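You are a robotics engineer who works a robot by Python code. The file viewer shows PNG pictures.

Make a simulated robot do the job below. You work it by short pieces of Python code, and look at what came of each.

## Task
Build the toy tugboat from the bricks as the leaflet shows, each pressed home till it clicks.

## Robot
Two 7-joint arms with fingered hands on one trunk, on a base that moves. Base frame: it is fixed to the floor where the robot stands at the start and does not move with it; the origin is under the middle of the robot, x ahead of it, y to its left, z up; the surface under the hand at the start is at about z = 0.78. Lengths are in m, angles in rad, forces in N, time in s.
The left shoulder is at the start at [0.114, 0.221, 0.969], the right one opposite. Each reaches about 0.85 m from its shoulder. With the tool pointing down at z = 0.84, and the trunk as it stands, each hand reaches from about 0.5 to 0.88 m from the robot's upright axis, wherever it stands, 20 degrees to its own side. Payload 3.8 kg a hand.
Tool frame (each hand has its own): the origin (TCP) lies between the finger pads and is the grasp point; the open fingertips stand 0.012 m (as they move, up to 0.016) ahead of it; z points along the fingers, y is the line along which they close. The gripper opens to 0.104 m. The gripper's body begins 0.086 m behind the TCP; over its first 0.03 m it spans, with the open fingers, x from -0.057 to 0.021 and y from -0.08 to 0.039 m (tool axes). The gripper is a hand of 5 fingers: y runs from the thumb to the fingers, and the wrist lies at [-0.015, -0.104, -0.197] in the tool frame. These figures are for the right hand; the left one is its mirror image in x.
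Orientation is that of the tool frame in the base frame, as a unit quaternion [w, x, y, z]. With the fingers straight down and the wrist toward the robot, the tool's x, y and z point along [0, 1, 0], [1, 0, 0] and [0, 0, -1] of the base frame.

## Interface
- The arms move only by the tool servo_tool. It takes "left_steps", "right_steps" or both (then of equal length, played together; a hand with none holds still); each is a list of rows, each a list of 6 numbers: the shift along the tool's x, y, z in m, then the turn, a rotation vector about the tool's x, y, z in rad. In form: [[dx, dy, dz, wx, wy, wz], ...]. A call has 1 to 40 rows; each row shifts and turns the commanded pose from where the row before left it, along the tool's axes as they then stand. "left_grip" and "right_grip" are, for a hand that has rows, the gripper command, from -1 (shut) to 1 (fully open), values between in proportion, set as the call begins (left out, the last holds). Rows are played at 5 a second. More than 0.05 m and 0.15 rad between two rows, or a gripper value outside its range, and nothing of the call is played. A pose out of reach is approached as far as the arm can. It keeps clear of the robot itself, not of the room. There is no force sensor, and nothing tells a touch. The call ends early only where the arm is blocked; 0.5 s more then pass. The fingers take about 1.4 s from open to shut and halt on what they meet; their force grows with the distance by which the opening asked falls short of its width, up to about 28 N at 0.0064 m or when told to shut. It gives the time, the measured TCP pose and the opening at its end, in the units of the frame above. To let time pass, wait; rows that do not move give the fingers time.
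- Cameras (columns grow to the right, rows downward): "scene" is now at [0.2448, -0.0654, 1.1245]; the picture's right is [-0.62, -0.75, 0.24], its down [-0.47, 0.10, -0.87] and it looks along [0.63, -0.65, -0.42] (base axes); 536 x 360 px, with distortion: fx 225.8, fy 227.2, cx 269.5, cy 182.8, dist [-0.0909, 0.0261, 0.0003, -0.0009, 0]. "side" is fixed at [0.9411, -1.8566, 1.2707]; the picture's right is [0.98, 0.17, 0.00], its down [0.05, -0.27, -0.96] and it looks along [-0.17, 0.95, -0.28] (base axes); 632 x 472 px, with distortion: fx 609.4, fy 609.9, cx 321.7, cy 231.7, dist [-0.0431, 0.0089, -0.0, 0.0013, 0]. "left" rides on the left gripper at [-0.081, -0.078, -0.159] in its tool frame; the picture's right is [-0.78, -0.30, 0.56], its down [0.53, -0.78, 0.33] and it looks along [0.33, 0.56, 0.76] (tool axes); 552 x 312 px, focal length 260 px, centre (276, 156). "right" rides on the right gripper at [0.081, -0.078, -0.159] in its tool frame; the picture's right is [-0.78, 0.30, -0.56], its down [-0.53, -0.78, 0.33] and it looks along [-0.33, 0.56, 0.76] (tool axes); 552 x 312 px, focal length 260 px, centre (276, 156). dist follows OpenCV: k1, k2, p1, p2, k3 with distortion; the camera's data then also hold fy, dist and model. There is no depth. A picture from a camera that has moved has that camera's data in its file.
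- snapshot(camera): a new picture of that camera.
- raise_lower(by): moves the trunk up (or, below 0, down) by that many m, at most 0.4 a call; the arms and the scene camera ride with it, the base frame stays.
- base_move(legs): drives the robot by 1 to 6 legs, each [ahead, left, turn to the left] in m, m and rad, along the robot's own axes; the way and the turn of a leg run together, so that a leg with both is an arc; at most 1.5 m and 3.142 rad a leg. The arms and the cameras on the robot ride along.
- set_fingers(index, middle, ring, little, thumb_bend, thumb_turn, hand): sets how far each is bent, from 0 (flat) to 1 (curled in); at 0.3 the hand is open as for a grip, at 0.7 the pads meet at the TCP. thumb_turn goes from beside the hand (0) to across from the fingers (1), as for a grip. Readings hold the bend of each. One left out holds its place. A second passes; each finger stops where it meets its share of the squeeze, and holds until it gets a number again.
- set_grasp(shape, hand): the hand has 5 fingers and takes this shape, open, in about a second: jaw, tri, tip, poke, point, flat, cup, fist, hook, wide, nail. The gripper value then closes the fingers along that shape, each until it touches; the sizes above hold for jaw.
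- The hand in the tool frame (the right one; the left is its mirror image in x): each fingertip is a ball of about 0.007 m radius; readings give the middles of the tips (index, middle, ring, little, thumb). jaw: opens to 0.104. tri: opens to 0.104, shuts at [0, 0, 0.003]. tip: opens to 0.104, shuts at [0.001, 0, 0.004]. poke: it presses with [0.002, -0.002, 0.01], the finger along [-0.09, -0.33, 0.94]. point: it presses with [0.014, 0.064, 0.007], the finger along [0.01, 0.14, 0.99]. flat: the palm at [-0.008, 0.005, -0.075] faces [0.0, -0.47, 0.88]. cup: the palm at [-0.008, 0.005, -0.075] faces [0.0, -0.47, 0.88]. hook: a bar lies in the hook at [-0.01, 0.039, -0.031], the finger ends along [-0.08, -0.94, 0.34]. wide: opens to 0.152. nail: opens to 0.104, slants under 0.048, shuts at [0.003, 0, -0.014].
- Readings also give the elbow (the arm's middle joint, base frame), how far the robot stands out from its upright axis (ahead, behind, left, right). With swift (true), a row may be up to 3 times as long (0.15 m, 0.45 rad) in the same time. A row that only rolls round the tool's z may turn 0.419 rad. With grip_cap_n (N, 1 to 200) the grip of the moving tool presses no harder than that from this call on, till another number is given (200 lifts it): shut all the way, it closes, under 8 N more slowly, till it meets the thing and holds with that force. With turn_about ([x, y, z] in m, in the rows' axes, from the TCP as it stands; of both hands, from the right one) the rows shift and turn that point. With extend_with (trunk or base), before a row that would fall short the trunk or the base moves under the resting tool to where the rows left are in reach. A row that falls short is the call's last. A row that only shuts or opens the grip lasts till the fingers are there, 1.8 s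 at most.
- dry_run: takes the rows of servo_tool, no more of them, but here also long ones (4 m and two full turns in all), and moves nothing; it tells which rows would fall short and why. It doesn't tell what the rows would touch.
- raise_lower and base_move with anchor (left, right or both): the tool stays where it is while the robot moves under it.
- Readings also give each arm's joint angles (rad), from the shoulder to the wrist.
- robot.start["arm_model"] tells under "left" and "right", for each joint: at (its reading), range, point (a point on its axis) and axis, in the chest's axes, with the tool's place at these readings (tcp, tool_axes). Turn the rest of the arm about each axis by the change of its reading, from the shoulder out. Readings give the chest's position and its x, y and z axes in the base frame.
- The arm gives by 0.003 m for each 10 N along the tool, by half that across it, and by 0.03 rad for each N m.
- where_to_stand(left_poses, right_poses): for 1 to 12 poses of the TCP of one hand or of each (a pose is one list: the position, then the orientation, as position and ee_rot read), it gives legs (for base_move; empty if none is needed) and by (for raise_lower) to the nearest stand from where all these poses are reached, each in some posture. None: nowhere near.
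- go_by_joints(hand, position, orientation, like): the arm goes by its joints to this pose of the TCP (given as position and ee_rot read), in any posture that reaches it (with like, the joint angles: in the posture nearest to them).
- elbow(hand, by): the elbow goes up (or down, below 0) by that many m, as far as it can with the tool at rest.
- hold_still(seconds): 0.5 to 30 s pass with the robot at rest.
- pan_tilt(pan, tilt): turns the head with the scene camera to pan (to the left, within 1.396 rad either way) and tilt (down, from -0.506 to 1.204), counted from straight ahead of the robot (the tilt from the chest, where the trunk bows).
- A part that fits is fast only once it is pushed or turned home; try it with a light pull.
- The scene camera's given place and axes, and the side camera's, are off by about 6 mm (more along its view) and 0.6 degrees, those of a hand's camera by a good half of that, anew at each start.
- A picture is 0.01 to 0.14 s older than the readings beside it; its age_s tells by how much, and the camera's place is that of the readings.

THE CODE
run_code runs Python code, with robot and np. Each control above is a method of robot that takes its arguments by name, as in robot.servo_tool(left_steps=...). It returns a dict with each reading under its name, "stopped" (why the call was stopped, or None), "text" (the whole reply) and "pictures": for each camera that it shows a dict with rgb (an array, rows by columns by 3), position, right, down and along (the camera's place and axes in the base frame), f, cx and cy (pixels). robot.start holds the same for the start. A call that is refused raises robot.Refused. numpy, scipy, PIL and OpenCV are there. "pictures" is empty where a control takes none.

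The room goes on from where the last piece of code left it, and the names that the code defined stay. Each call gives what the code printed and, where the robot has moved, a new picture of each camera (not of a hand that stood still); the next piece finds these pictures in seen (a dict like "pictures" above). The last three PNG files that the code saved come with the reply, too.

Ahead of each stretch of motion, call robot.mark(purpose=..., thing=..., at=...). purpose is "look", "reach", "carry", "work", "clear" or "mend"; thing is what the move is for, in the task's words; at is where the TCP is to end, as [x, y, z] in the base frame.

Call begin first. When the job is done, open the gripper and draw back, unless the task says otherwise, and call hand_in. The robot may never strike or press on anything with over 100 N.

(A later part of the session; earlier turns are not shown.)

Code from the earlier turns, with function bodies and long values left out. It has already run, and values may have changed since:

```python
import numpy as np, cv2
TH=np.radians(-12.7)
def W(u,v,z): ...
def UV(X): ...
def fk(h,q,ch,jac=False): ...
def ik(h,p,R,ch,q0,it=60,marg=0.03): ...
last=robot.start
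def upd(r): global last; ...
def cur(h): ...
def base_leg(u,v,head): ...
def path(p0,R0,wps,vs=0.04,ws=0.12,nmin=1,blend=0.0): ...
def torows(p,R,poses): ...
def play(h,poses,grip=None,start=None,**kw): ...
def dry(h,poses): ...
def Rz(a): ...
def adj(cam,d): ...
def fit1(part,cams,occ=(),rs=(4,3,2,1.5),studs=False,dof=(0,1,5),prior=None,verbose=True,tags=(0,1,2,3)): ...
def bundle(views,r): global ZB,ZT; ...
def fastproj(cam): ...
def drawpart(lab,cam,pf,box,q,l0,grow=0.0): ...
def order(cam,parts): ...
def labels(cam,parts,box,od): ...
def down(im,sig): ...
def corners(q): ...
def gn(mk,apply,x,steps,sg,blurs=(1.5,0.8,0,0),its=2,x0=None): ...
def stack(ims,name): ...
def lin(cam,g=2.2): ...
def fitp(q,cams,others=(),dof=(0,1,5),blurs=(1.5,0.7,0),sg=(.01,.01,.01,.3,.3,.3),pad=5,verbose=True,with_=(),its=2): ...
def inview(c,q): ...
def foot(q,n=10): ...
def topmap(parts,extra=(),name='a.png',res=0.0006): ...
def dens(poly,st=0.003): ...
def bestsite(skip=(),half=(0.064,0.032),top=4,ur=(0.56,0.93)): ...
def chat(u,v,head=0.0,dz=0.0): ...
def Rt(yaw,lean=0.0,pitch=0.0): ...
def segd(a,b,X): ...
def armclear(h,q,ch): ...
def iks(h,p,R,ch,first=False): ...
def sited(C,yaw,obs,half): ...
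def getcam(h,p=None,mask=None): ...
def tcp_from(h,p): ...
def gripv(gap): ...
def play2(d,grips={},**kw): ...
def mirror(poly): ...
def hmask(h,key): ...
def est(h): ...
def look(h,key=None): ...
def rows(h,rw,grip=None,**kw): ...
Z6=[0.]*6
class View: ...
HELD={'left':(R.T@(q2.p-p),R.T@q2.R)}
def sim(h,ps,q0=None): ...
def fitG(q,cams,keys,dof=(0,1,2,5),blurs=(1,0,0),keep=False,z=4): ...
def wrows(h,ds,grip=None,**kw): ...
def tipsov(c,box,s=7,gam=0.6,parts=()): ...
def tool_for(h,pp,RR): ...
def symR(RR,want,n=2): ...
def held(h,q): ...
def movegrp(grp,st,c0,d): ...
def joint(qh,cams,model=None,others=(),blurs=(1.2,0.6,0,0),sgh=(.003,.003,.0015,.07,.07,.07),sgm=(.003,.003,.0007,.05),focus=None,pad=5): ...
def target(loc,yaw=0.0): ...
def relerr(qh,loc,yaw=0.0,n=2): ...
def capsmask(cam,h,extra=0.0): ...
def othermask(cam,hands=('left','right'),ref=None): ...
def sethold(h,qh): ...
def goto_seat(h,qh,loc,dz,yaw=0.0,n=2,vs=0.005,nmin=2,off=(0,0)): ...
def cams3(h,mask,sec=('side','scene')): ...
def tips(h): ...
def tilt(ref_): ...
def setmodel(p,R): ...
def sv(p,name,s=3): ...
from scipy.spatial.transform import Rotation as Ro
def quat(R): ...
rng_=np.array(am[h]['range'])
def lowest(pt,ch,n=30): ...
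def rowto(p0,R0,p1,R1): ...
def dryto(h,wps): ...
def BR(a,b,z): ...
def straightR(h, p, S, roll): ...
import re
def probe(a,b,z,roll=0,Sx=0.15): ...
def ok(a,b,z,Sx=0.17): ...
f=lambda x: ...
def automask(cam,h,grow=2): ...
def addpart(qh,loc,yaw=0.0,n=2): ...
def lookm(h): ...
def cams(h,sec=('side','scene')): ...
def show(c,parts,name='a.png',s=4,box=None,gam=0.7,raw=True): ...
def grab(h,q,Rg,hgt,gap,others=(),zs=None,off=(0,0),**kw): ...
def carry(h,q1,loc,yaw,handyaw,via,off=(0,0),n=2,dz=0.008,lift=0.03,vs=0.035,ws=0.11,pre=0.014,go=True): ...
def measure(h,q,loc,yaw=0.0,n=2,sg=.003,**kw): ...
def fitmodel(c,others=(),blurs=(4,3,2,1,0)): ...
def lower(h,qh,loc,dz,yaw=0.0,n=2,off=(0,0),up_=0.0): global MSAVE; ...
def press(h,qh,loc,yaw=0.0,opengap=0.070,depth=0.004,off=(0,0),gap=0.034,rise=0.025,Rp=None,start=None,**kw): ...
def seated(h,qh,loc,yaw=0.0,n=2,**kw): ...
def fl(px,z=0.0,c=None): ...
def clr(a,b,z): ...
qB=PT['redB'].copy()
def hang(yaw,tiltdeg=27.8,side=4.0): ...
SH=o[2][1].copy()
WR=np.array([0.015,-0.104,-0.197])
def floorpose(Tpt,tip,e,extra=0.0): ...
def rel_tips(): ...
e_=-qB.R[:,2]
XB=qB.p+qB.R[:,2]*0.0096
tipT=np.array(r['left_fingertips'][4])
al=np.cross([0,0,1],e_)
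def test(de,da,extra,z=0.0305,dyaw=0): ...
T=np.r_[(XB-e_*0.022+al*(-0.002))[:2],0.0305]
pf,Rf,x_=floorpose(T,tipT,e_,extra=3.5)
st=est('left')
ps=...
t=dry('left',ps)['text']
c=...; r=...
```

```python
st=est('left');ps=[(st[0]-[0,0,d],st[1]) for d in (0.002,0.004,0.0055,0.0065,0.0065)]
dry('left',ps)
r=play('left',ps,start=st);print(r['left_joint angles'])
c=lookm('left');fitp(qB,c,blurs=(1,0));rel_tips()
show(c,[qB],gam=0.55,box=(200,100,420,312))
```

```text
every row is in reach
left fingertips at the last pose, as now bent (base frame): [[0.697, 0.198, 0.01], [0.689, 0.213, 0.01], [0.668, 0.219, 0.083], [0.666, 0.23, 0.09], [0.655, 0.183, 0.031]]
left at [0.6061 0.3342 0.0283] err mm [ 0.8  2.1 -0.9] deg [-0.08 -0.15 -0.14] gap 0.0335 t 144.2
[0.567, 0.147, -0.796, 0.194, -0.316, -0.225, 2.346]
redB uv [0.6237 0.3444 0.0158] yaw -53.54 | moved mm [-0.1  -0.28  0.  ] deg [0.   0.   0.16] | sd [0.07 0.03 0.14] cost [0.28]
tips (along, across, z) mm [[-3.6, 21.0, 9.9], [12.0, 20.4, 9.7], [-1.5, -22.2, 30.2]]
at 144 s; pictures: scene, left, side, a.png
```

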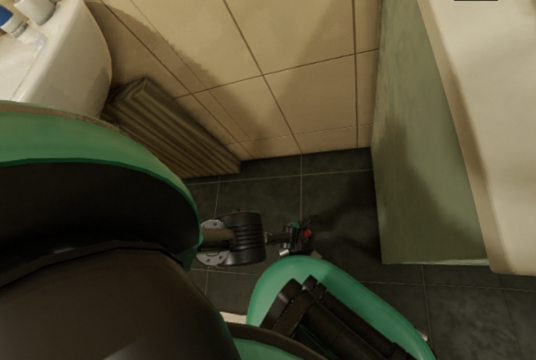

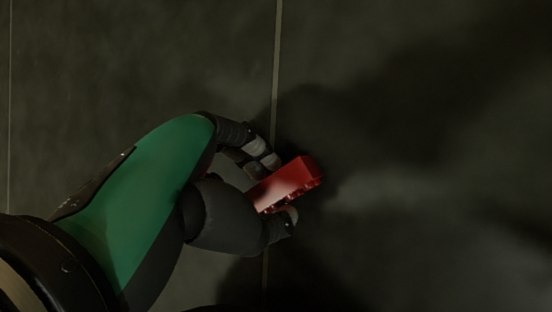

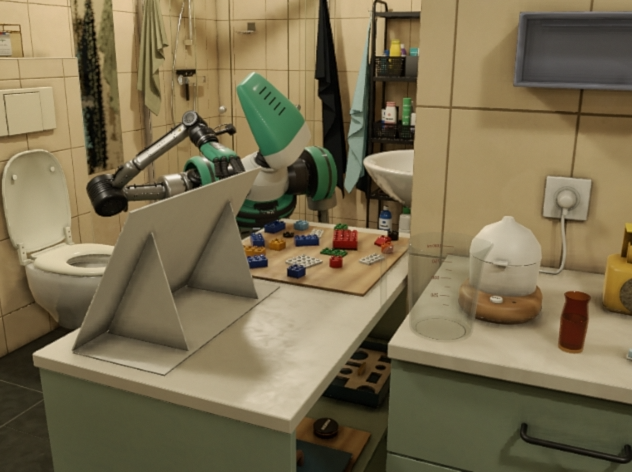

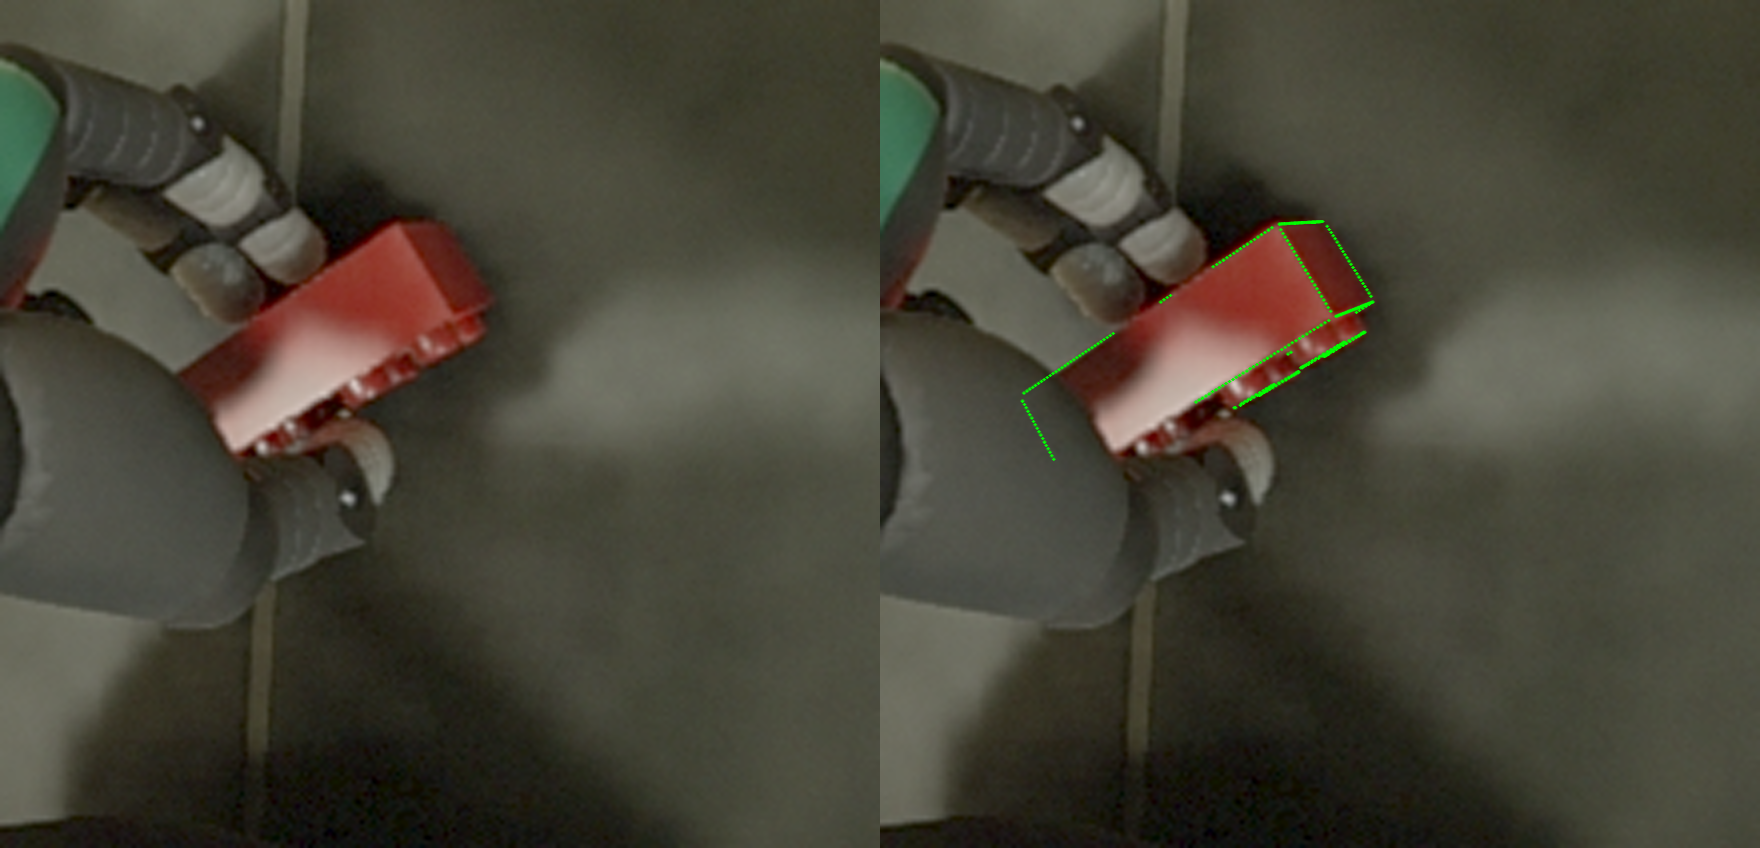

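```python
r=upd(robot.set_fingers(index=0.60,middle=0.60,thumb_bend=0.725,hand='left'));print(r['left_fingertips'],r['left_bend'],r['left_finger_gap'],r['clock'])
c=lookm('left');rel_tips();q2=qB.copy();fitp(q2,c,dof=range(6),blurs=(2,1,0),sg=(.004,.004,.003,.3,.3,.1),its=3)
show(c,[q2],gam=0.55,box=(200,100,420,312))
```

```text
[[-0.0073, 0.0286, 0.0048], [0.0121, 0.0296, 0.0045], [0.0248, -0.0071, -0.0549], [0.0362, -0.0084, -0.0617], [-0.0013, -0.0072, 0.0018]] [0.52, 0.52, 0.95, 0.96, 0.7, 1.0] 0.0215 145.4
tips (along, across, z) mm [[-5.6, 11.4, 13.2], [13.8, 12.4, 13.2], [0.3, -19.9, 30.9]]
redB uv [0.6201 0.345  0.0123] yaw -54.33 | moved mm [-3.63  0.6  -3.46] deg [-0.42  2.19 -0.77] | sd [0.1  0.16 0.43 0.27 0.19 0.17] cost [0.15]
at 145 s; pictures: scene, left, side, a.png
```

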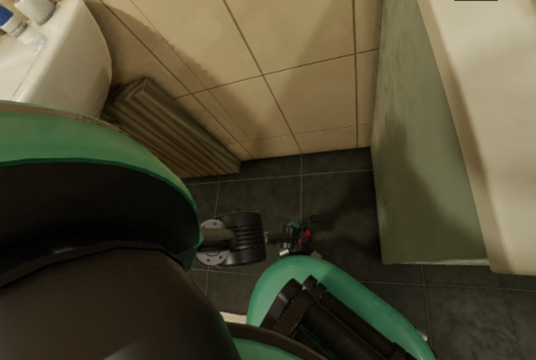

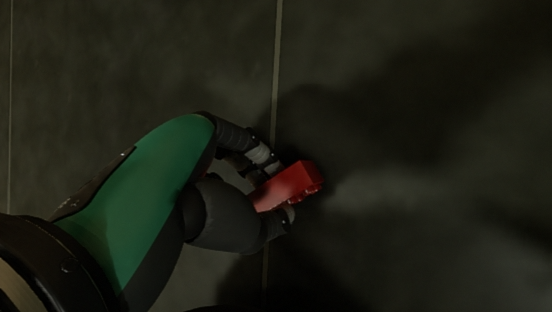

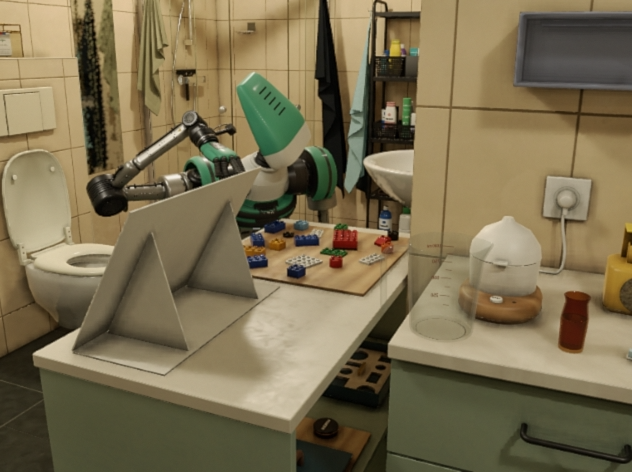

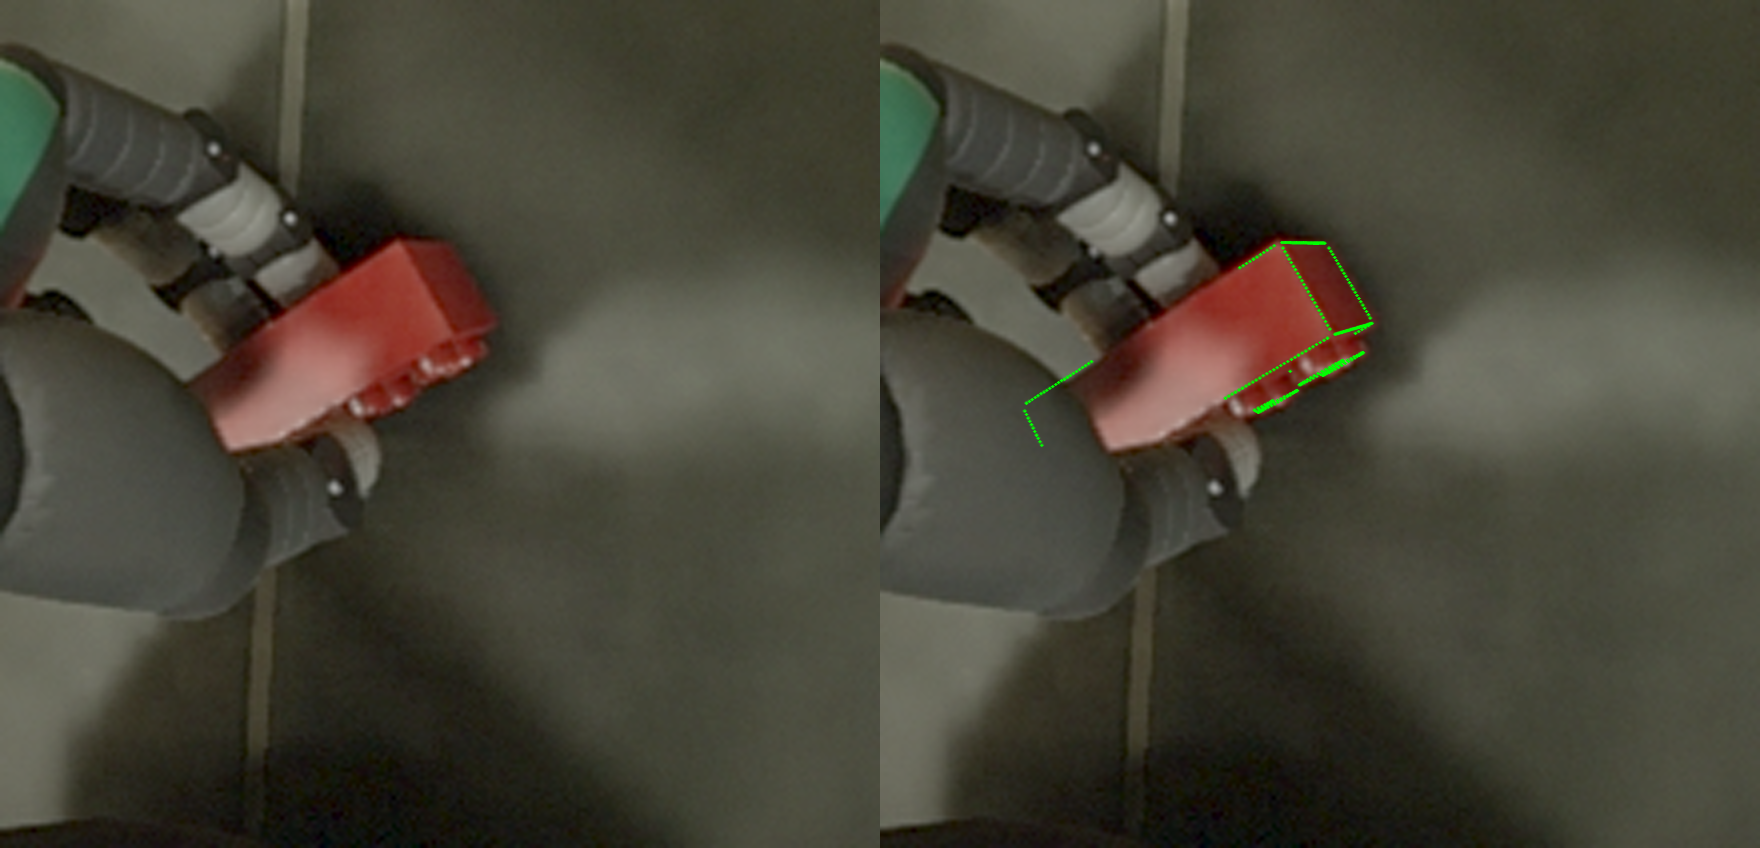

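```python
sethold('left',q2);H0=HELD['left']
st=est('left');ps=[(st[0]+[0,0,d]+e_*d*0.3,st[1]) for d in (0.002,0.006,0.012,0.019,0.025)]
r=play('left',ps,start=st);print(r['left_fingertips'],r['left_bend'],r['left_finger_gap'])
def chk(box=(200,100,420,312),gam=0.55):
    c=lookm('left');q2=held('left',qB);fitp(q2,c,dof=range(6),blurs=(2,1,0),sg=(.004,.004,.004,.3,.3,.3),its=3);sethold('left',q2)
    print('held',np.round(HELD['left'][0]*1e3,1),np.round(HELD['left'][1],2).tolist());show(c,[q2],gam=gam,box=box);return q2
q2=chk()
```

```text
left at [0.6122 0.3384 0.0542] err mm [ 1.3  1.4 -0.4] deg [ 0.27 -0.18  0.  ] gap 0.021 t 146.8
[[-0.0073, 0.0286, 0.0048], [0.0121, 0.0296, 0.0045], [0.0248, -0.0071, -0.0549], [0.0362, -0.0084, -0.0617], [0.0004, -0.0056, 0.0025]] [0.52, 0.52, 0.95, 0.96, 0.72, 1.0] 0.021
redB uv [0.6263 0.3491 0.035 ] yaw -53.44 | moved mm [-0.47  0.2  -1.4 ] deg [-3.37  4.47  0.9 ] | sd [0.08 0.13 0.36 0.24 0.18 0.15] cost [0.13]
held [ 1.4 25.4  8.9] [[-1.0, -0.01, -0.0], [0.0, -0.29, -0.96], [0.01, -0.96, 0.29]]
at 147 s; pictures: scene, left, side, a.png
```

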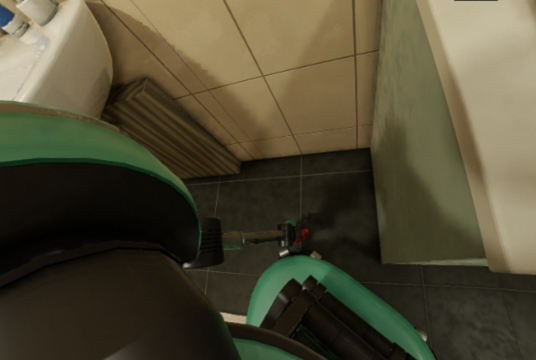

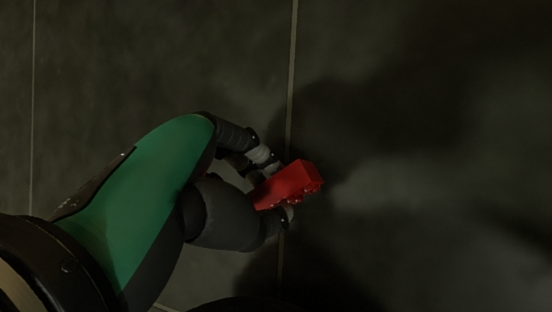

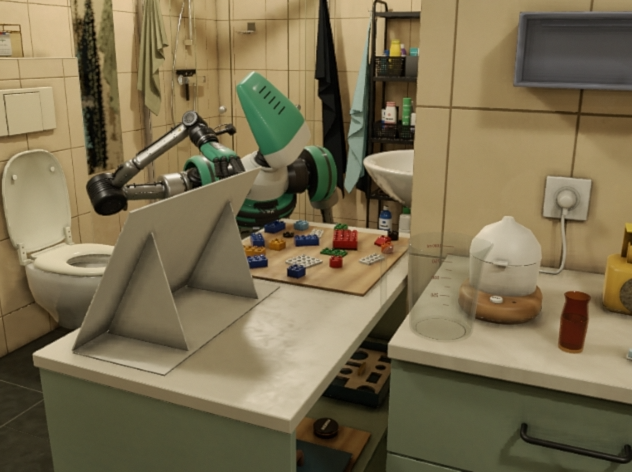

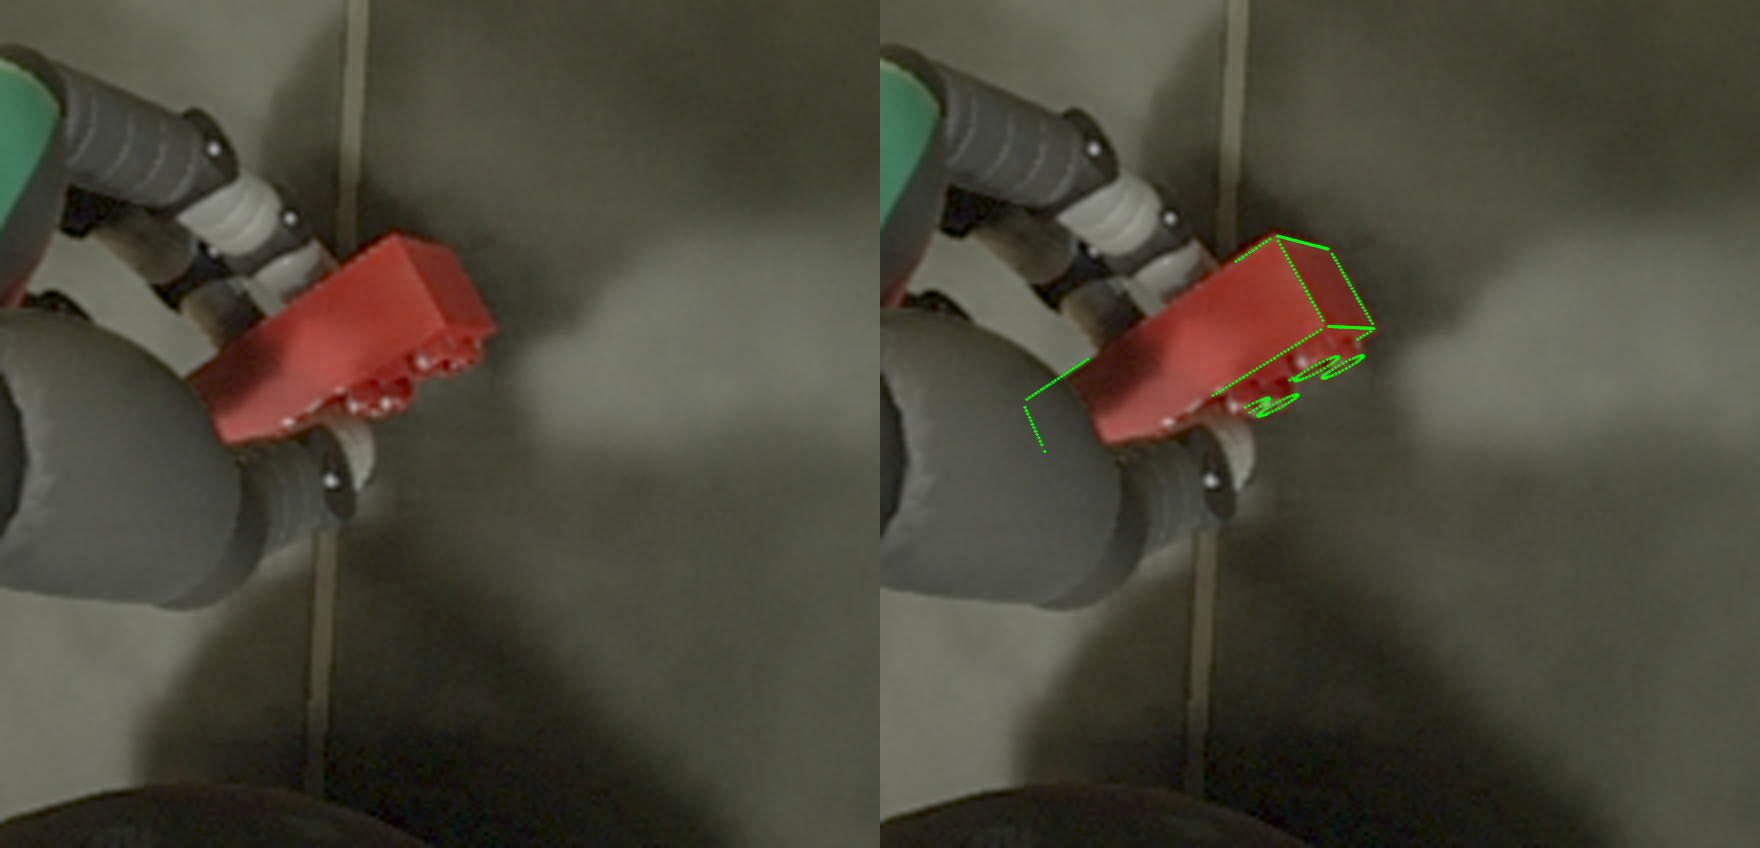

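```python
def simch(h,ps,ch,q0):
    q_=np.array(q0);out=[];Q=[]
    for p,R in ps:
        q_,e=ik(h,p,R,ch,q_);pts=fk(h,q_,ch)[2];out.append((e,*UV(pts[3]),*UV(pts[5])));Q.append(q_)
    return np.array(out),np.array(Q)
ch1=chat(0.2,0.099,0.0)
# start, seen from the old stand: same place relative to the base
p_s=W(0.2+0.33,0.099+0.33,0.30);R_s=Rt(72,0,35)
q_s,e=ik('left',p_s,R_s,ch1,[0.4,0.7,-0.9,1.4,0.0,-0.8,2.2]);print(q_s.round(2),e)
for yawB,pit in ((109,107),(109,80),(120,107),(95,107)):
    Rh_=Rt(yawB,0,pit);ph_=W(0.70,-0.11,0.915)
    ps=path(p_s,R_s,[(W(0.66,0.33,0.55),Rt(85,0,60)),(W(0.70,0.16,0.88),Rt(yawB-5,0,pit-12)),(ph_,Rh_)],vs=0.04)
    s_,Q=simch('left',ps,ch1,q_s);print(yawB,pit,len(ps),'err',s_[:,0].max().round(4),'final',Q[-1].round(2),'min',Q.min(0).round(2),'max',Q.max(0).round(2));print(s_[::5,1:].round(2).tolist(),s_[-1,1:].round(2))
print(rng_.round(2).tolist())
```

```text
[ 0.39  0.94 -0.95  1.39  0.75 -0.74  1.81] 9.850830784026653e-06
109 107 26 err 0.0001 final [ 0.89 -0.06 -0.71  2.04  0.68 -1.23  2.97] min [ 0.41 -0.06 -0.94  1.43  0.68 -1.28  1.74] max [ 1.11  1.3  -0.39  2.25  1.89 -0.77  2.97]
[[0.34, 0.55, 0.78, 0.54, 0.46, 0.53], [0.36, 0.57, 0.83, 0.63, 0.46, 0.67], [0.37, 0.59, 0.87, 0.65, 0.44, 0.82], [0.39, 0.59, 0.88, 0.64, 0.39, 0.95], [0.48, 0.52, 0.83, 0.63, 0.27, 0.97], [0.48, 0.28, 0.73, 0.61, 0.09, 0.96]] [0.48 0.28 0.73 0.61 0.09 0.96]
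109 80 26 err 0.0077 final [ 1.09 -0.37 -0.6   1.85  0.5  -1.88  2.97] min [ 0.41 -0.37 -0.94  1.43  0.5  -1.98  1.74] max [ 1.32  1.22 -0.38  2.19  1.63 -0.77  2.97]
[[0.34, 0.55, 0.78, 0.54, 0.46, 0.53], [0.36, 0.57, 0.83, 0.63, 0.46, 0.67], [0.38, 0.59, 0.87, 0.65, 0.41, 0.83], [0.45, 0.56, 0.87, 0.65, 0.34, 1.02], [0.54, 0.36, 0.78, 0.65, 0.22, 1.05], [0.51, 0.2, 0.78, 0.63, 0.05, 1.05]] [0.51 0.2  0.78 0.63 0.05 1.05]
120 107 26 err 0.0001 final [ 0.68 -0.26 -0.72  2.1   0.29 -1.3   2.97] min [ 0.41 -0.26 -0.94  1.43  0.29 -1.48  1.74] max [ 0.88  1.39 -0.25  2.39  1.84 -0.77  2.97]
[[0.34, 0.55, 0.78, 0.54, 0.46, 0.53], [0.36, 0.57, 0.83, 0.63, 0.46, 0.67], [0.36, 0.6, 0.88, 0.64, 0.44, 0.82], [0.37, 0.6, 0.9, 0.61, 0.38, 0.95], [0.44, 0.38, 0.71, 0.6, 0.25, 0.97], [0.42, 0.23, 0.71, 0.58, 0.07, 0.96]] [0.42 0.23 0.71 0.58 0.07 0.96]
95 107 26 err 0.0 final [ 1.29  0.28 -0.94  1.9   1.29 -0.9   2.89] min [ 0.41  0.28 -0.94  1.43  0.81 -1.32  1.74] max [ 1.29  1.21 -0.44  2.06  1.95 -0.77  2.89]
[[0.34, 0.55, 0.78, 0.54, 0.46, 0.53], [0.36, 0.57, 0.83, 0.63, 0.46, 0.67], [0.37, 0.59, 0.86, 0.66, 0.44, 0.82], [0.42, 0.57, 0.86, 0.68, 0.4, 0.95], [0.49, 0.5, 0.82, 0.68, 0.28, 0.97], [0.55, 0.38, 0.81, 0.67, 0.11, 0.96]] [0.55 0.38 0.81 0.67 0.11 0.96]
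[[-1.15, 2.97], [-0.4, 2.57], [-2.57, 2.57], [0.03, 2.51], [-2.86, 2.86], [-2.01, 2.01], [-3.0, 3.0]]
at 147 s; pictures: none, as the robot has not moved
```

```python
Hb=HELD['left']
for yawB,pit in ((90,65),(75,65),(60,65),(75,80),(60,80),(45,70),(90,50)):
    Rh_=Rt(yawB,0,pit);ph_=W(0.69,-0.13,0.885)
    ps=path(p_s,R_s,[(W(0.68,0.33,0.55),Rt(70,0,55)),(W(0.72,0.16,0.88),Rt(yawB,0,pit)),(ph_,Rh_)],vs=0.04)
    s_,Q=simch('left',ps,ch1,q_s)
    pb,Rb=ph_+Rh_@Hb[0],Rh_@Hb[1]
    zt=-Rb[:,2];yt=Rb[:,0]*np.sign(Rb[:,0]@W(1,0,0));Rr=np.c_[np.cross(yt,zt),yt,zt];pr=pb+Rb[:,2]*0.016
    qr,er=ik('right',pr,Rr,ch1,[2.297,1.527,-1.169,2.361,1.545,-1.382,0.707]);pts=fk('right',qr,ch1)[2]
    print(yawB,pit,'L err',s_[:,0].max().round(4),Q[-1].round(2),'j6min',Q[:,5].min().round(2),'j7max',Q[:,6].max().round(2),'elbow',s_[-1,1:4].round(2),'| R',round(er,4),qr.round(2),UV(pts[3]).round(2),'clear',armclear('right',qr,ch1)[0].round(3))
```

```text
90 65 L err 0.0001 [ 1.6  -0.09 -0.94  1.54  1.21 -1.7   2.97] j6min -1.81 j7max 2.97 elbow [0.59 0.27 0.89] | R 0.0 [ 2.02  1.77 -1.51  2.28  1.89 -0.78  0.68] [ 0.29 -0.41  0.97] clear 0.186
75 65 L err 0.0 [ 1.69 -0.08 -0.98  1.39  1.4  -1.67  2.66] j6min -1.89 j7max 2.66 elbow [0.6  0.27 0.91] | R 0.0002 [ 2.02  1.84 -1.49  2.45  1.5  -0.76  1.2 ] [ 0.27 -0.41  0.97] clear 0.225
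60 65 L err 0.0 [ 1.74 -0.14 -0.98  1.19  1.5  -1.73  2.32] j6min -1.98 j7max 2.32 elbow [0.6  0.26 0.93] | R 0.0213 [ 2.07  1.78 -1.49  2.48  1.29 -0.93  1.58] [ 0.28 -0.41  0.97] clear 0.232
75 80 L err 0.0 [ 1.55  0.04 -0.95  1.5   1.48 -1.46  2.6 ] j6min -1.76 j7max 2.6 elbow [0.59 0.31 0.87] | R 0.0 [ 2.07  1.69 -1.4   2.44  1.4  -1.08  1.26] [ 0.31 -0.42  0.97] clear 0.244
60 80 L err 0.0 [ 1.61 -0.06 -0.92  1.25  1.6  -1.59  2.26] j6min -1.91 j7max 2.26 elbow [0.59 0.28 0.89] | R 0.0102 [ 2.1   1.6  -1.4   2.48  1.25 -1.29  1.62] [ 0.33 -0.41  0.98] clear 0.244
45 70 L err 0.0001 [ 1.84 -0.19 -1.07  0.92  1.72 -1.73  1.94] j6min -1.98 j7max 1.96 elbow [0.6  0.24 0.95] | R 0.0345 [ 2.14  1.54 -1.46  2.48  1.16 -1.36  1.96] [ 0.35 -0.41  0.98] clear 0.236
90 50 L err 0.0001 [ 1.77 -0.22 -1.    1.31  1.24 -1.88  2.97] j6min -1.98 j7max 2.97 elbow [0.59 0.23 0.94] | R 0.0001 [ 2.06  1.82 -1.69  2.23  2.23 -0.62  0.42] [ 0.27 -0.41  0.96] clear 0.153
at 147 s; pictures: none, as the robot has not moved
```

```python
bx,by_,bh=last['robot x, y, heading']
st=est('left');p1=BR(0.34,0.33,0.21)
ps=path(*st,[(st[0]+e_*0.03+[0,0,0.05],Rt(36,0,29)),(p1,Rt(33,0,42))],vs=0.022,ws=0.07);print(len(ps));t=dry('left',ps)['text']
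if 'every row' in t:
    r=play('left',ps,start=st);print(r['left_fingertips'],r['left_bend'],r['left_finger_gap'],r['left_joint angles'],UV(r['left_elbow']))
    q2=chk()
```

```text
11
every row is in reach
left fingertips at the last pose, as now bent (base frame): [[0.798, 0.151, 0.187], [0.791, 0.168, 0.187], [0.799, 0.186, 0.255], [0.799, 0.197, 0.261], [0.773, 0.149, 0.212]]
left at [0.7247 0.3202 0.2108] err mm [-1.1  0.5  0.8] deg [ 0.13 -0.26 -0.25] gap 0.0209 t 149.5
[[-0.0073, 0.0286, 0.0048], [0.0121, 0.0296, 0.0045], [0.0248, -0.0071, -0.0549], [0.0362, -0.0084, -0.0617], [0.0004, -0.0056, 0.0025]] [0.52, 0.52, 0.95, 0.96, 0.72, 1.0] 0.0209 [0.419, 0.967, -0.805, 1.407, 0.951, -0.721, 1.504] [0.6409 0.5225 0.6859]
redB uv [0.7331 0.3273 0.1891] yaw -56.89 | moved mm [ 0.17 -0.02  0.25] deg [-0.41  0.28  0.34] | sd [0.17 0.1  0.43 0.24 0.21 0.16] cost [0.18]
held [ 1.2 25.3  8.6] [[-1.0, -0.0, -0.01], [0.01, -0.29, -0.96], [0.0, -0.96, 0.29]]
at 150 s; pictures: scene, left, side, a.png
```

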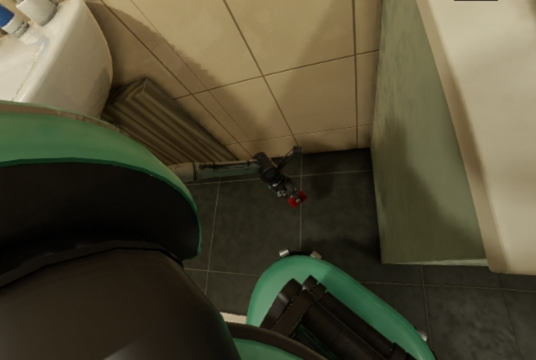

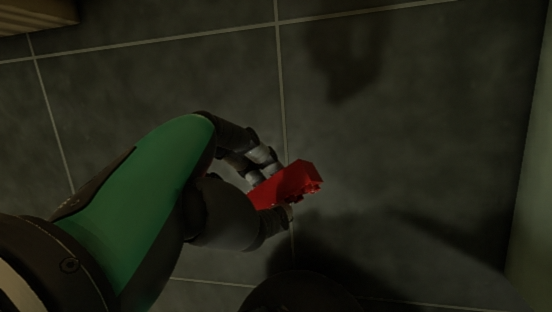

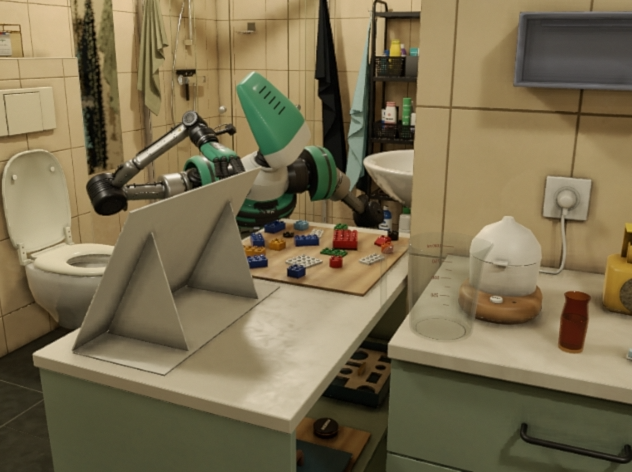

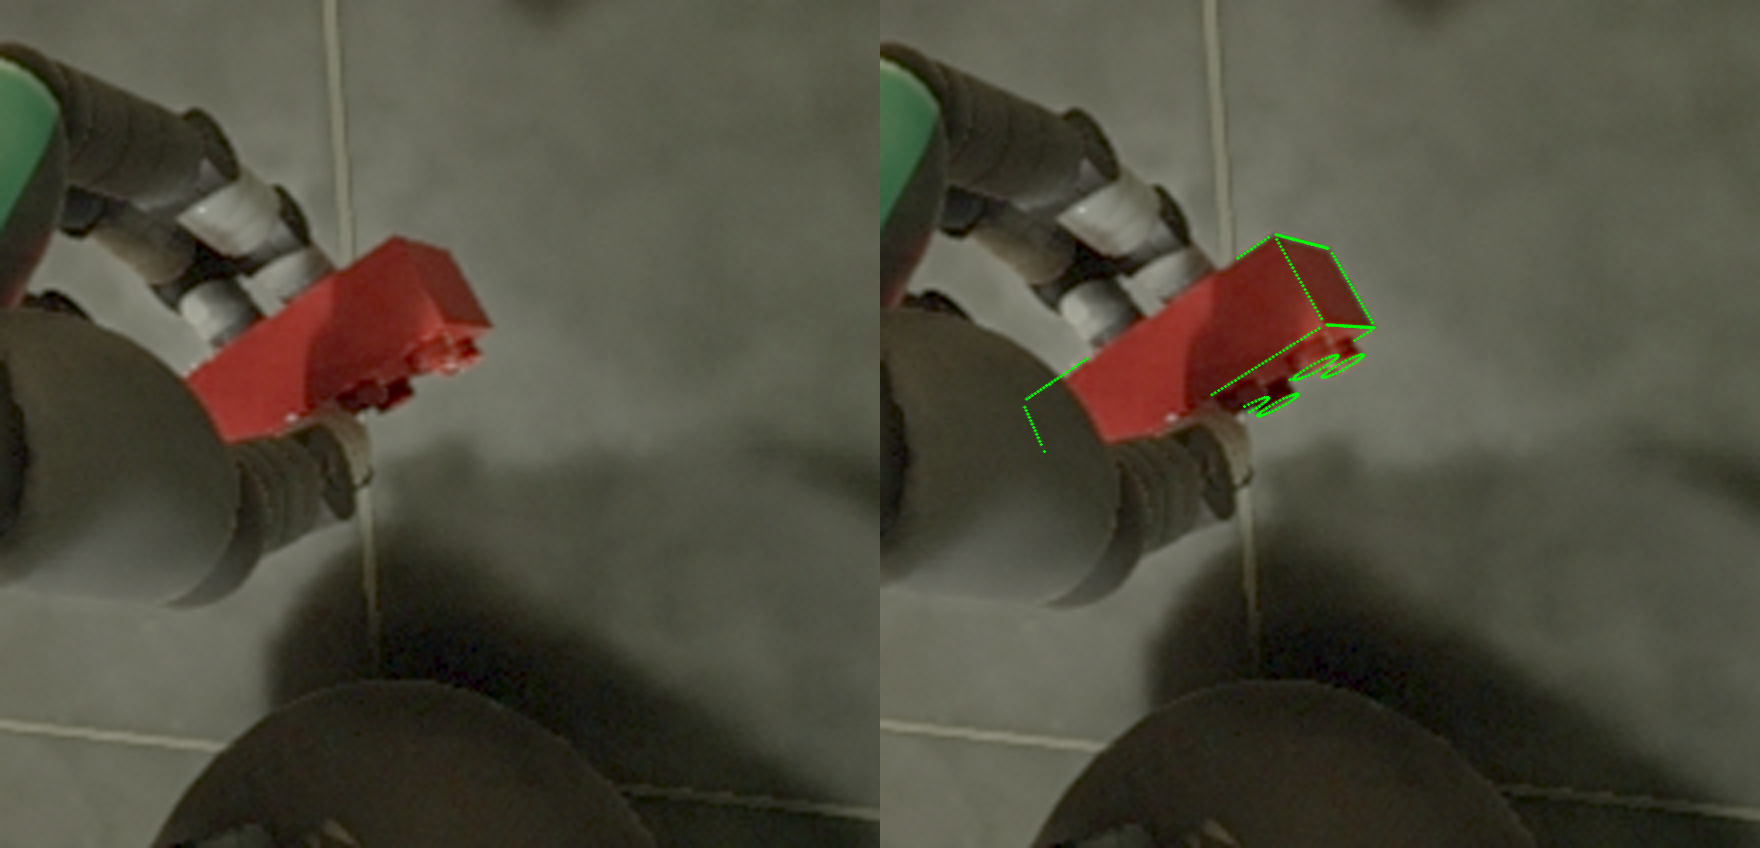

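```python
r=upd(robot.base_move(legs=[base_leg(0.198,0.099,TH)]));print(r['robot x, y, heading'],UV(np.r_[r['robot x, y, heading'][:2],0]),r['left_finger_gap'])
r=upd(robot.raise_lower(by=0.075));print(r['text'])
r=upd(robot.pan_tilt(pan=-0.3,tilt=0.53))
q2=chk()
```

```text
[0.217, 0.0497, -0.223] [0.2008 0.0962 0.    ] 0.0206
clock: 153.4
left_position: [0.617, 0.2956, 0.2847]
left_ee_rot: [-0.11, 0.285, 0.889, -0.341]
left_finger_gap: 0.0206
left_shape: fingers
left_bend: [0.52, 0.52, 0.95, 0.96, 0.72, 1.0]
left_fingertips: [[-0.0073, 0.0286, 0.0048], [0.0121, 0.0296, 0.0045], [0.0248, -0.0071, -0.0549], [0.0362, -0.0084, -0.0617], [0.0004, -0.0056, 0.0025]]
left_joint angles: [0.239, 0.661, -0.435, 1.182, 0.813, -0.894, 1.211]
left_elbow: [0.4067, 0.405, 0.7313]
right_position: [0.6143, -0.2992, 0.9967]
right_ee_rot: [0.093, 0.718, 0.685, 0.086]
right_finger_gap: 0.0601
right_shape: tri
right_bend: [0.47, 0.47, 0.95, 0.96, 0.46, 0.99]
right_fingertips: [[0.0088, 0.0373, 0.0042], [-0.0089, 0.0369, 0.0035], [-0.0241, -0.0073, -0.0549], [-0.0362, -0.0073, -0.0613], [0.0, -0.039, 0.0034]]
right_joint angles: [1.323, 1.347, -0.147, 2.363, 1.443, -1.566, 0.693]
right_elbow: [0.28, -0.485, 0.9535]
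trunk travel left (down, up): [-0.077, 0.379]
robot x, y, heading: [0.2171, 0.0498, -0.225]
stands out: [0.53, 0.379, 0.459, 0.58]
chest position: [0.2902, 0.0308, 0.9849]
chest axes: [[0.9049, -0.2131, -0.3684], [0.2292, 0.9734, 0.0], [0.3586, -0.0844, 0.9297]]
head pan, tilt: [0.752, 0.799]
redB uv [0.5416 0.4329 0.2596] yaw -22.87 | moved mm [-0.37 -0.42 -2.23] deg [-1.08 -0.08 -0.25] | sd [0.18 0.09 0.37 0.31 0.33 0.25] cost [0.2]
held [ 1.4 26.4 10.6] [[-1.0, 0.0, 0.0], [-0.0, -0.27, -0.96], [-0.0, -0.96, 0.27]]
at 155 s; pictures: scene, right, left, side, a.png
```

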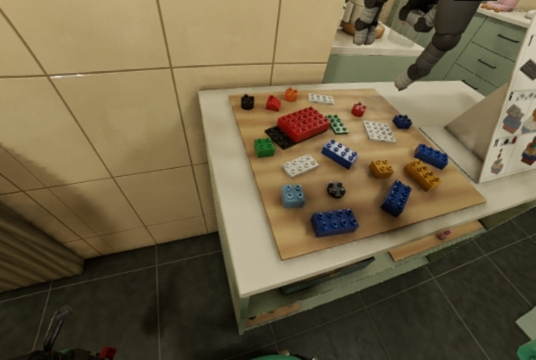

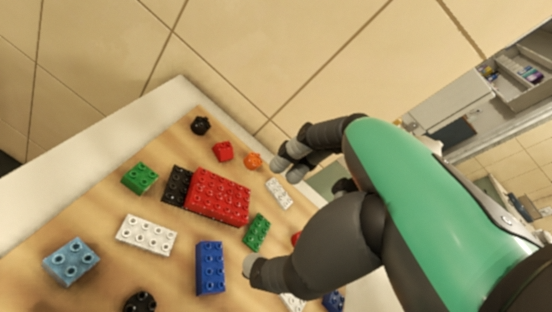

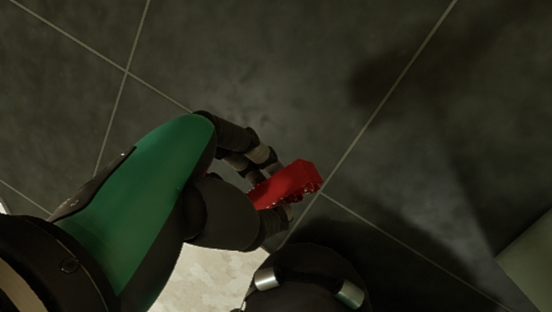

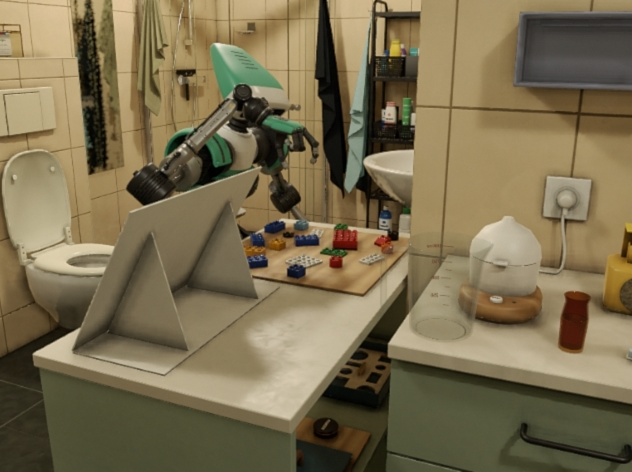

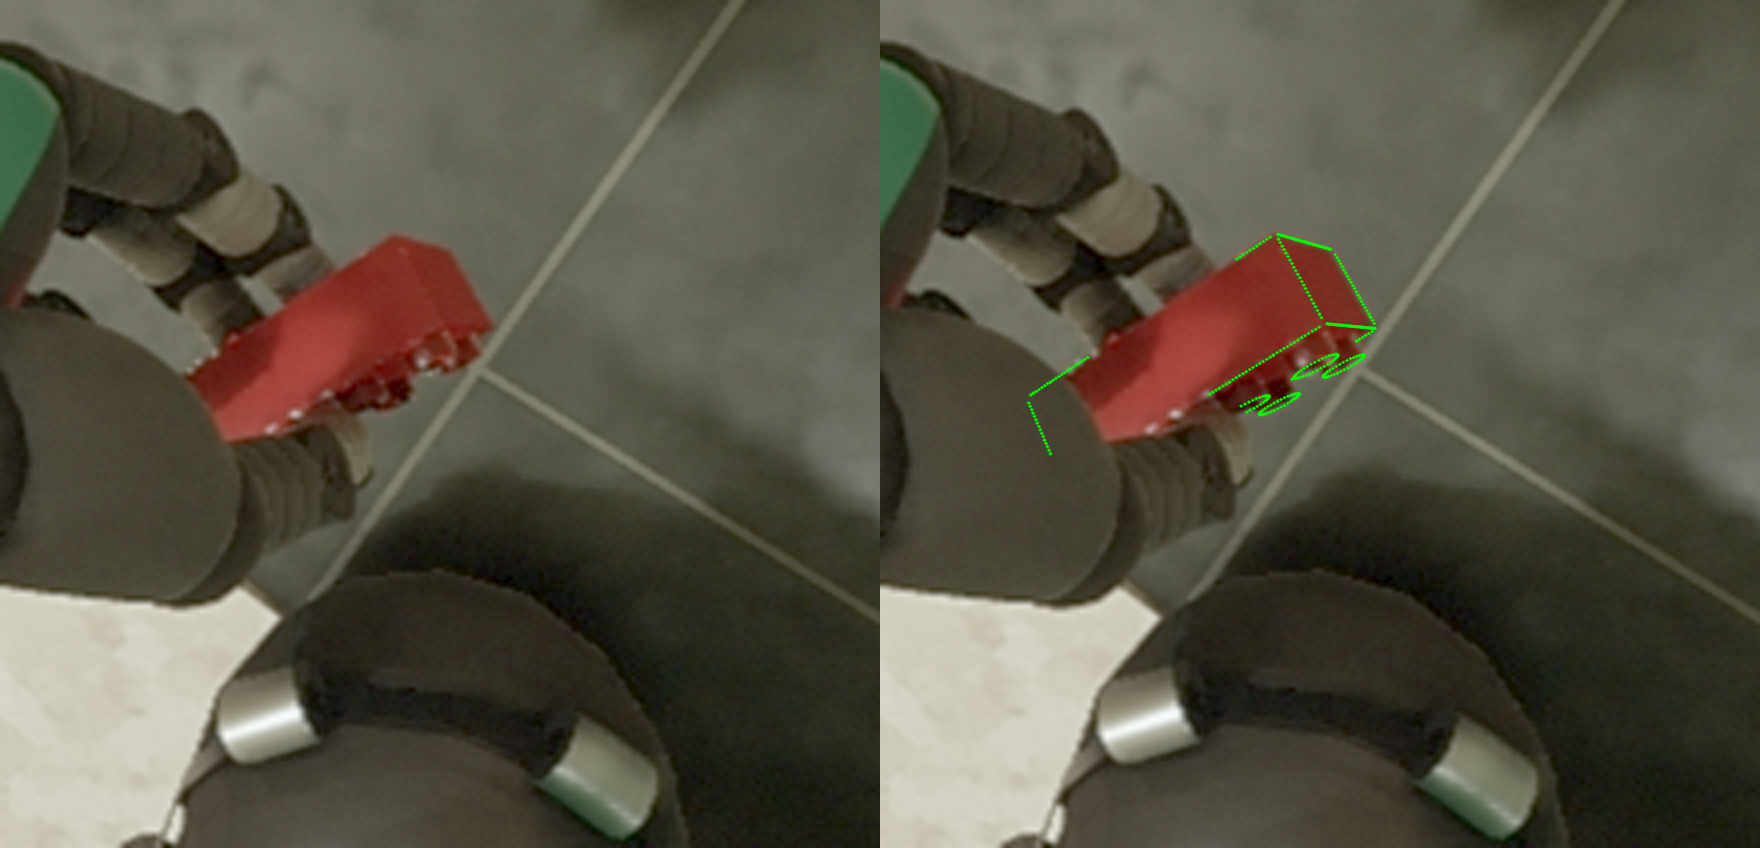

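```python
def endgrip(qh,hgt=0.016):
    zt=-qh.R[:,2];yt=qh.R[:,0]*np.sign(qh.R[:,0]@W(1,0,0));return qh.p+qh.R[:,2]*hgt,np.c_[np.cross(yt,zt),yt,zt]
HELD['left']=(np.array([0.0014,0.0250,0.0080]),HELD['left'][1])
Rh_=Rt(80,0,75);ph_=W(0.70,-0.11,0.885)
sl=cur('left');psl=path(*sl,[(W(0.67,0.36,0.55),Rt(70,0,58)),(W(0.72,0.20,0.85),Rt(75,0,72)),(W(0.715,0.04,0.915),Rt(78,0,75)),(ph_,Rh_)],vs=0.036)
qh=qB.copy();qh.p=ph_+Rh_@HELD['left'][0];qh.R=Rh_@HELD['left'][1];pg,Rg=endgrip(qh);pr=pg-Rg[:,2]*0.05
sr=cur('right');psr=path(*sr,[(pr-Rg[:,2]*0.03,Rg),(pr,Rg)],vs=0.012,ws=0.05);print(len(psl),len(psr),UV(pg),UV(Rg[:,2]))
s_,qq_=sim('left',psl);print(s_[::3,[0,3,4,5]].round(2).tolist(),qq_.round(2));s_,qq_=sim('right',psr);print(s_[::3].round(2).tolist(),qq_.round(2))
rl=torows(*sl,psl);rr=torows(*sr,psr);n=max(len(rl),len(rr));rl+=[Z6]*(n-len(rl)+2);rr+=[Z6]*(n-len(rr))+[[0,0,0.025,0,0,0]]*2
print(robot.dry_run(left_steps=rl,right_steps=rr)['text'])
```

```text
29 17 [ 0.697  -0.119   0.8726] [ 0.0907  0.501  -0.8607]
[[0.0, 0.31, 0.49, 0.74], [0.0, 0.33, 0.51, 0.75], [0.0, 0.35, 0.52, 0.77], [0.0, 0.37, 0.52, 0.77], [0.0, 0.41, 0.52, 0.78], [0.0, 0.46, 0.5, 0.79], [0.0, 0.51, 0.47, 0.82], [0.0, 0.55, 0.41, 0.83], [0.0, 0.57, 0.35, 0.85], [0.0, 0.58, 0.29, 0.85]] [ 1.44 -0.02 -0.78  1.56  1.26 -1.66  2.67]
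[[0.0, 0.2, 0.28, 0.38, -0.41, 0.96], [0.0, 0.21, 0.26, 0.37, -0.41, 0.95], [0.0, 0.22, 0.24, 0.36, -0.42, 0.95], [0.0, 0.2, 0.22, 0.36, -0.41, 0.93], [0.0, 0.19, 0.21, 0.36, -0.41, 0.9], [0.0, 0.19, 0.22, 0.36, -0.4, 0.88]] [ 0.66  1.18  0.23  2.32  1.39 -1.43  1.06]
every row is in reach
left fingertips at the last pose, as now bent (base frame): [[0.665, -0.262, 0.857], [0.648, -0.254, 0.857], [0.654, -0.204, 0.908], [0.647, -0.194, 0.91], [0.656, -0.265, 0.892]]
right fingertips at the last pose, as now bent (base frame): [[0.692, -0.276, 0.873], [0.686, -0.291, 0.864], [0.629, -0.313, 0.907], [0.622, -0.326, 0.907], [0.619, -0.255, 0.869]]
at 155 s; pictures: scene, side
```

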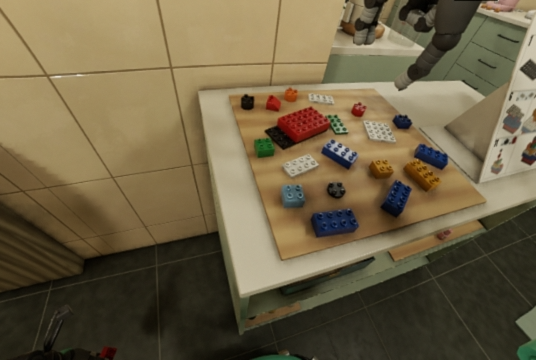

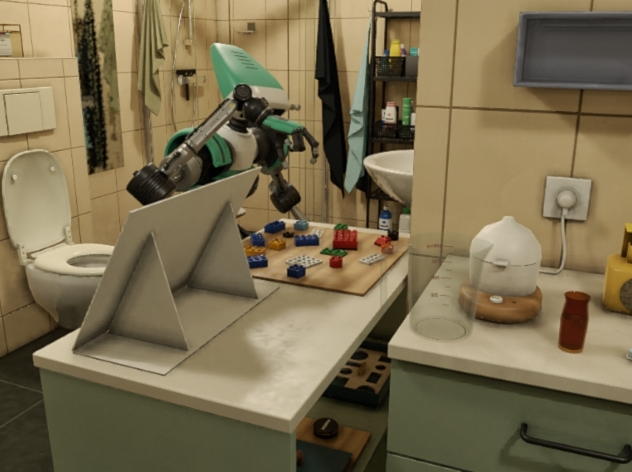

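```python
robot.mark(purpose='mend',thing='fallen red 2x4 brick',at=list(ph_))
r=play2({'left':psl,'right':psr},grips={'right':gripv(0.080)});print(r['left_finger_gap'],r['left_bend'],UV(r['left_elbow']),UV(r['right_elbow']))
cl=lookm('left');cr=lookm('right');q2=held('left',qB)
cr['mask']|=othermask(cr,hands=('left',))&False
q3=q2.copy();fitp(q3,cr,dof=range(6),blurs=(3,2,1,0),sg=(.004,.004,.004,.05,.05,.05),its=3)
show(cr,[q3],name='a.png');show(cl,[q2],name='b.png',box=(200,100,420,312))
```

```text
left at [ 0.7001 -0.1101  0.8874] err mm [ 0.1 -0.1  2.4] deg [ 0.25 -0.09 -0.34] gap 0.0203 t 161.3
right at [ 0.6949 -0.1447  0.9141] err mm [ 2.5 -0.6 -1.5] deg [-0.27 -0.35 -0.09] gap 0.0796 t 161.3
0.0203 [0.52, 0.52, 0.95, 0.96, 0.73, 1.0] [0.5924 0.3162 0.8834] [ 0.3633 -0.3995  0.8756]
redB uv [ 0.6988 -0.1123  0.861 ] yaw -10.27 | moved mm [0.41 1.43 0.14] deg [-1.05 -0.11 -0.3 ] | sd [0.11 0.07 0.23 0.22 0.2  0.09] cost [0.77]
at 161 s; pictures: scene, right, left, side, a.png, b.png
```

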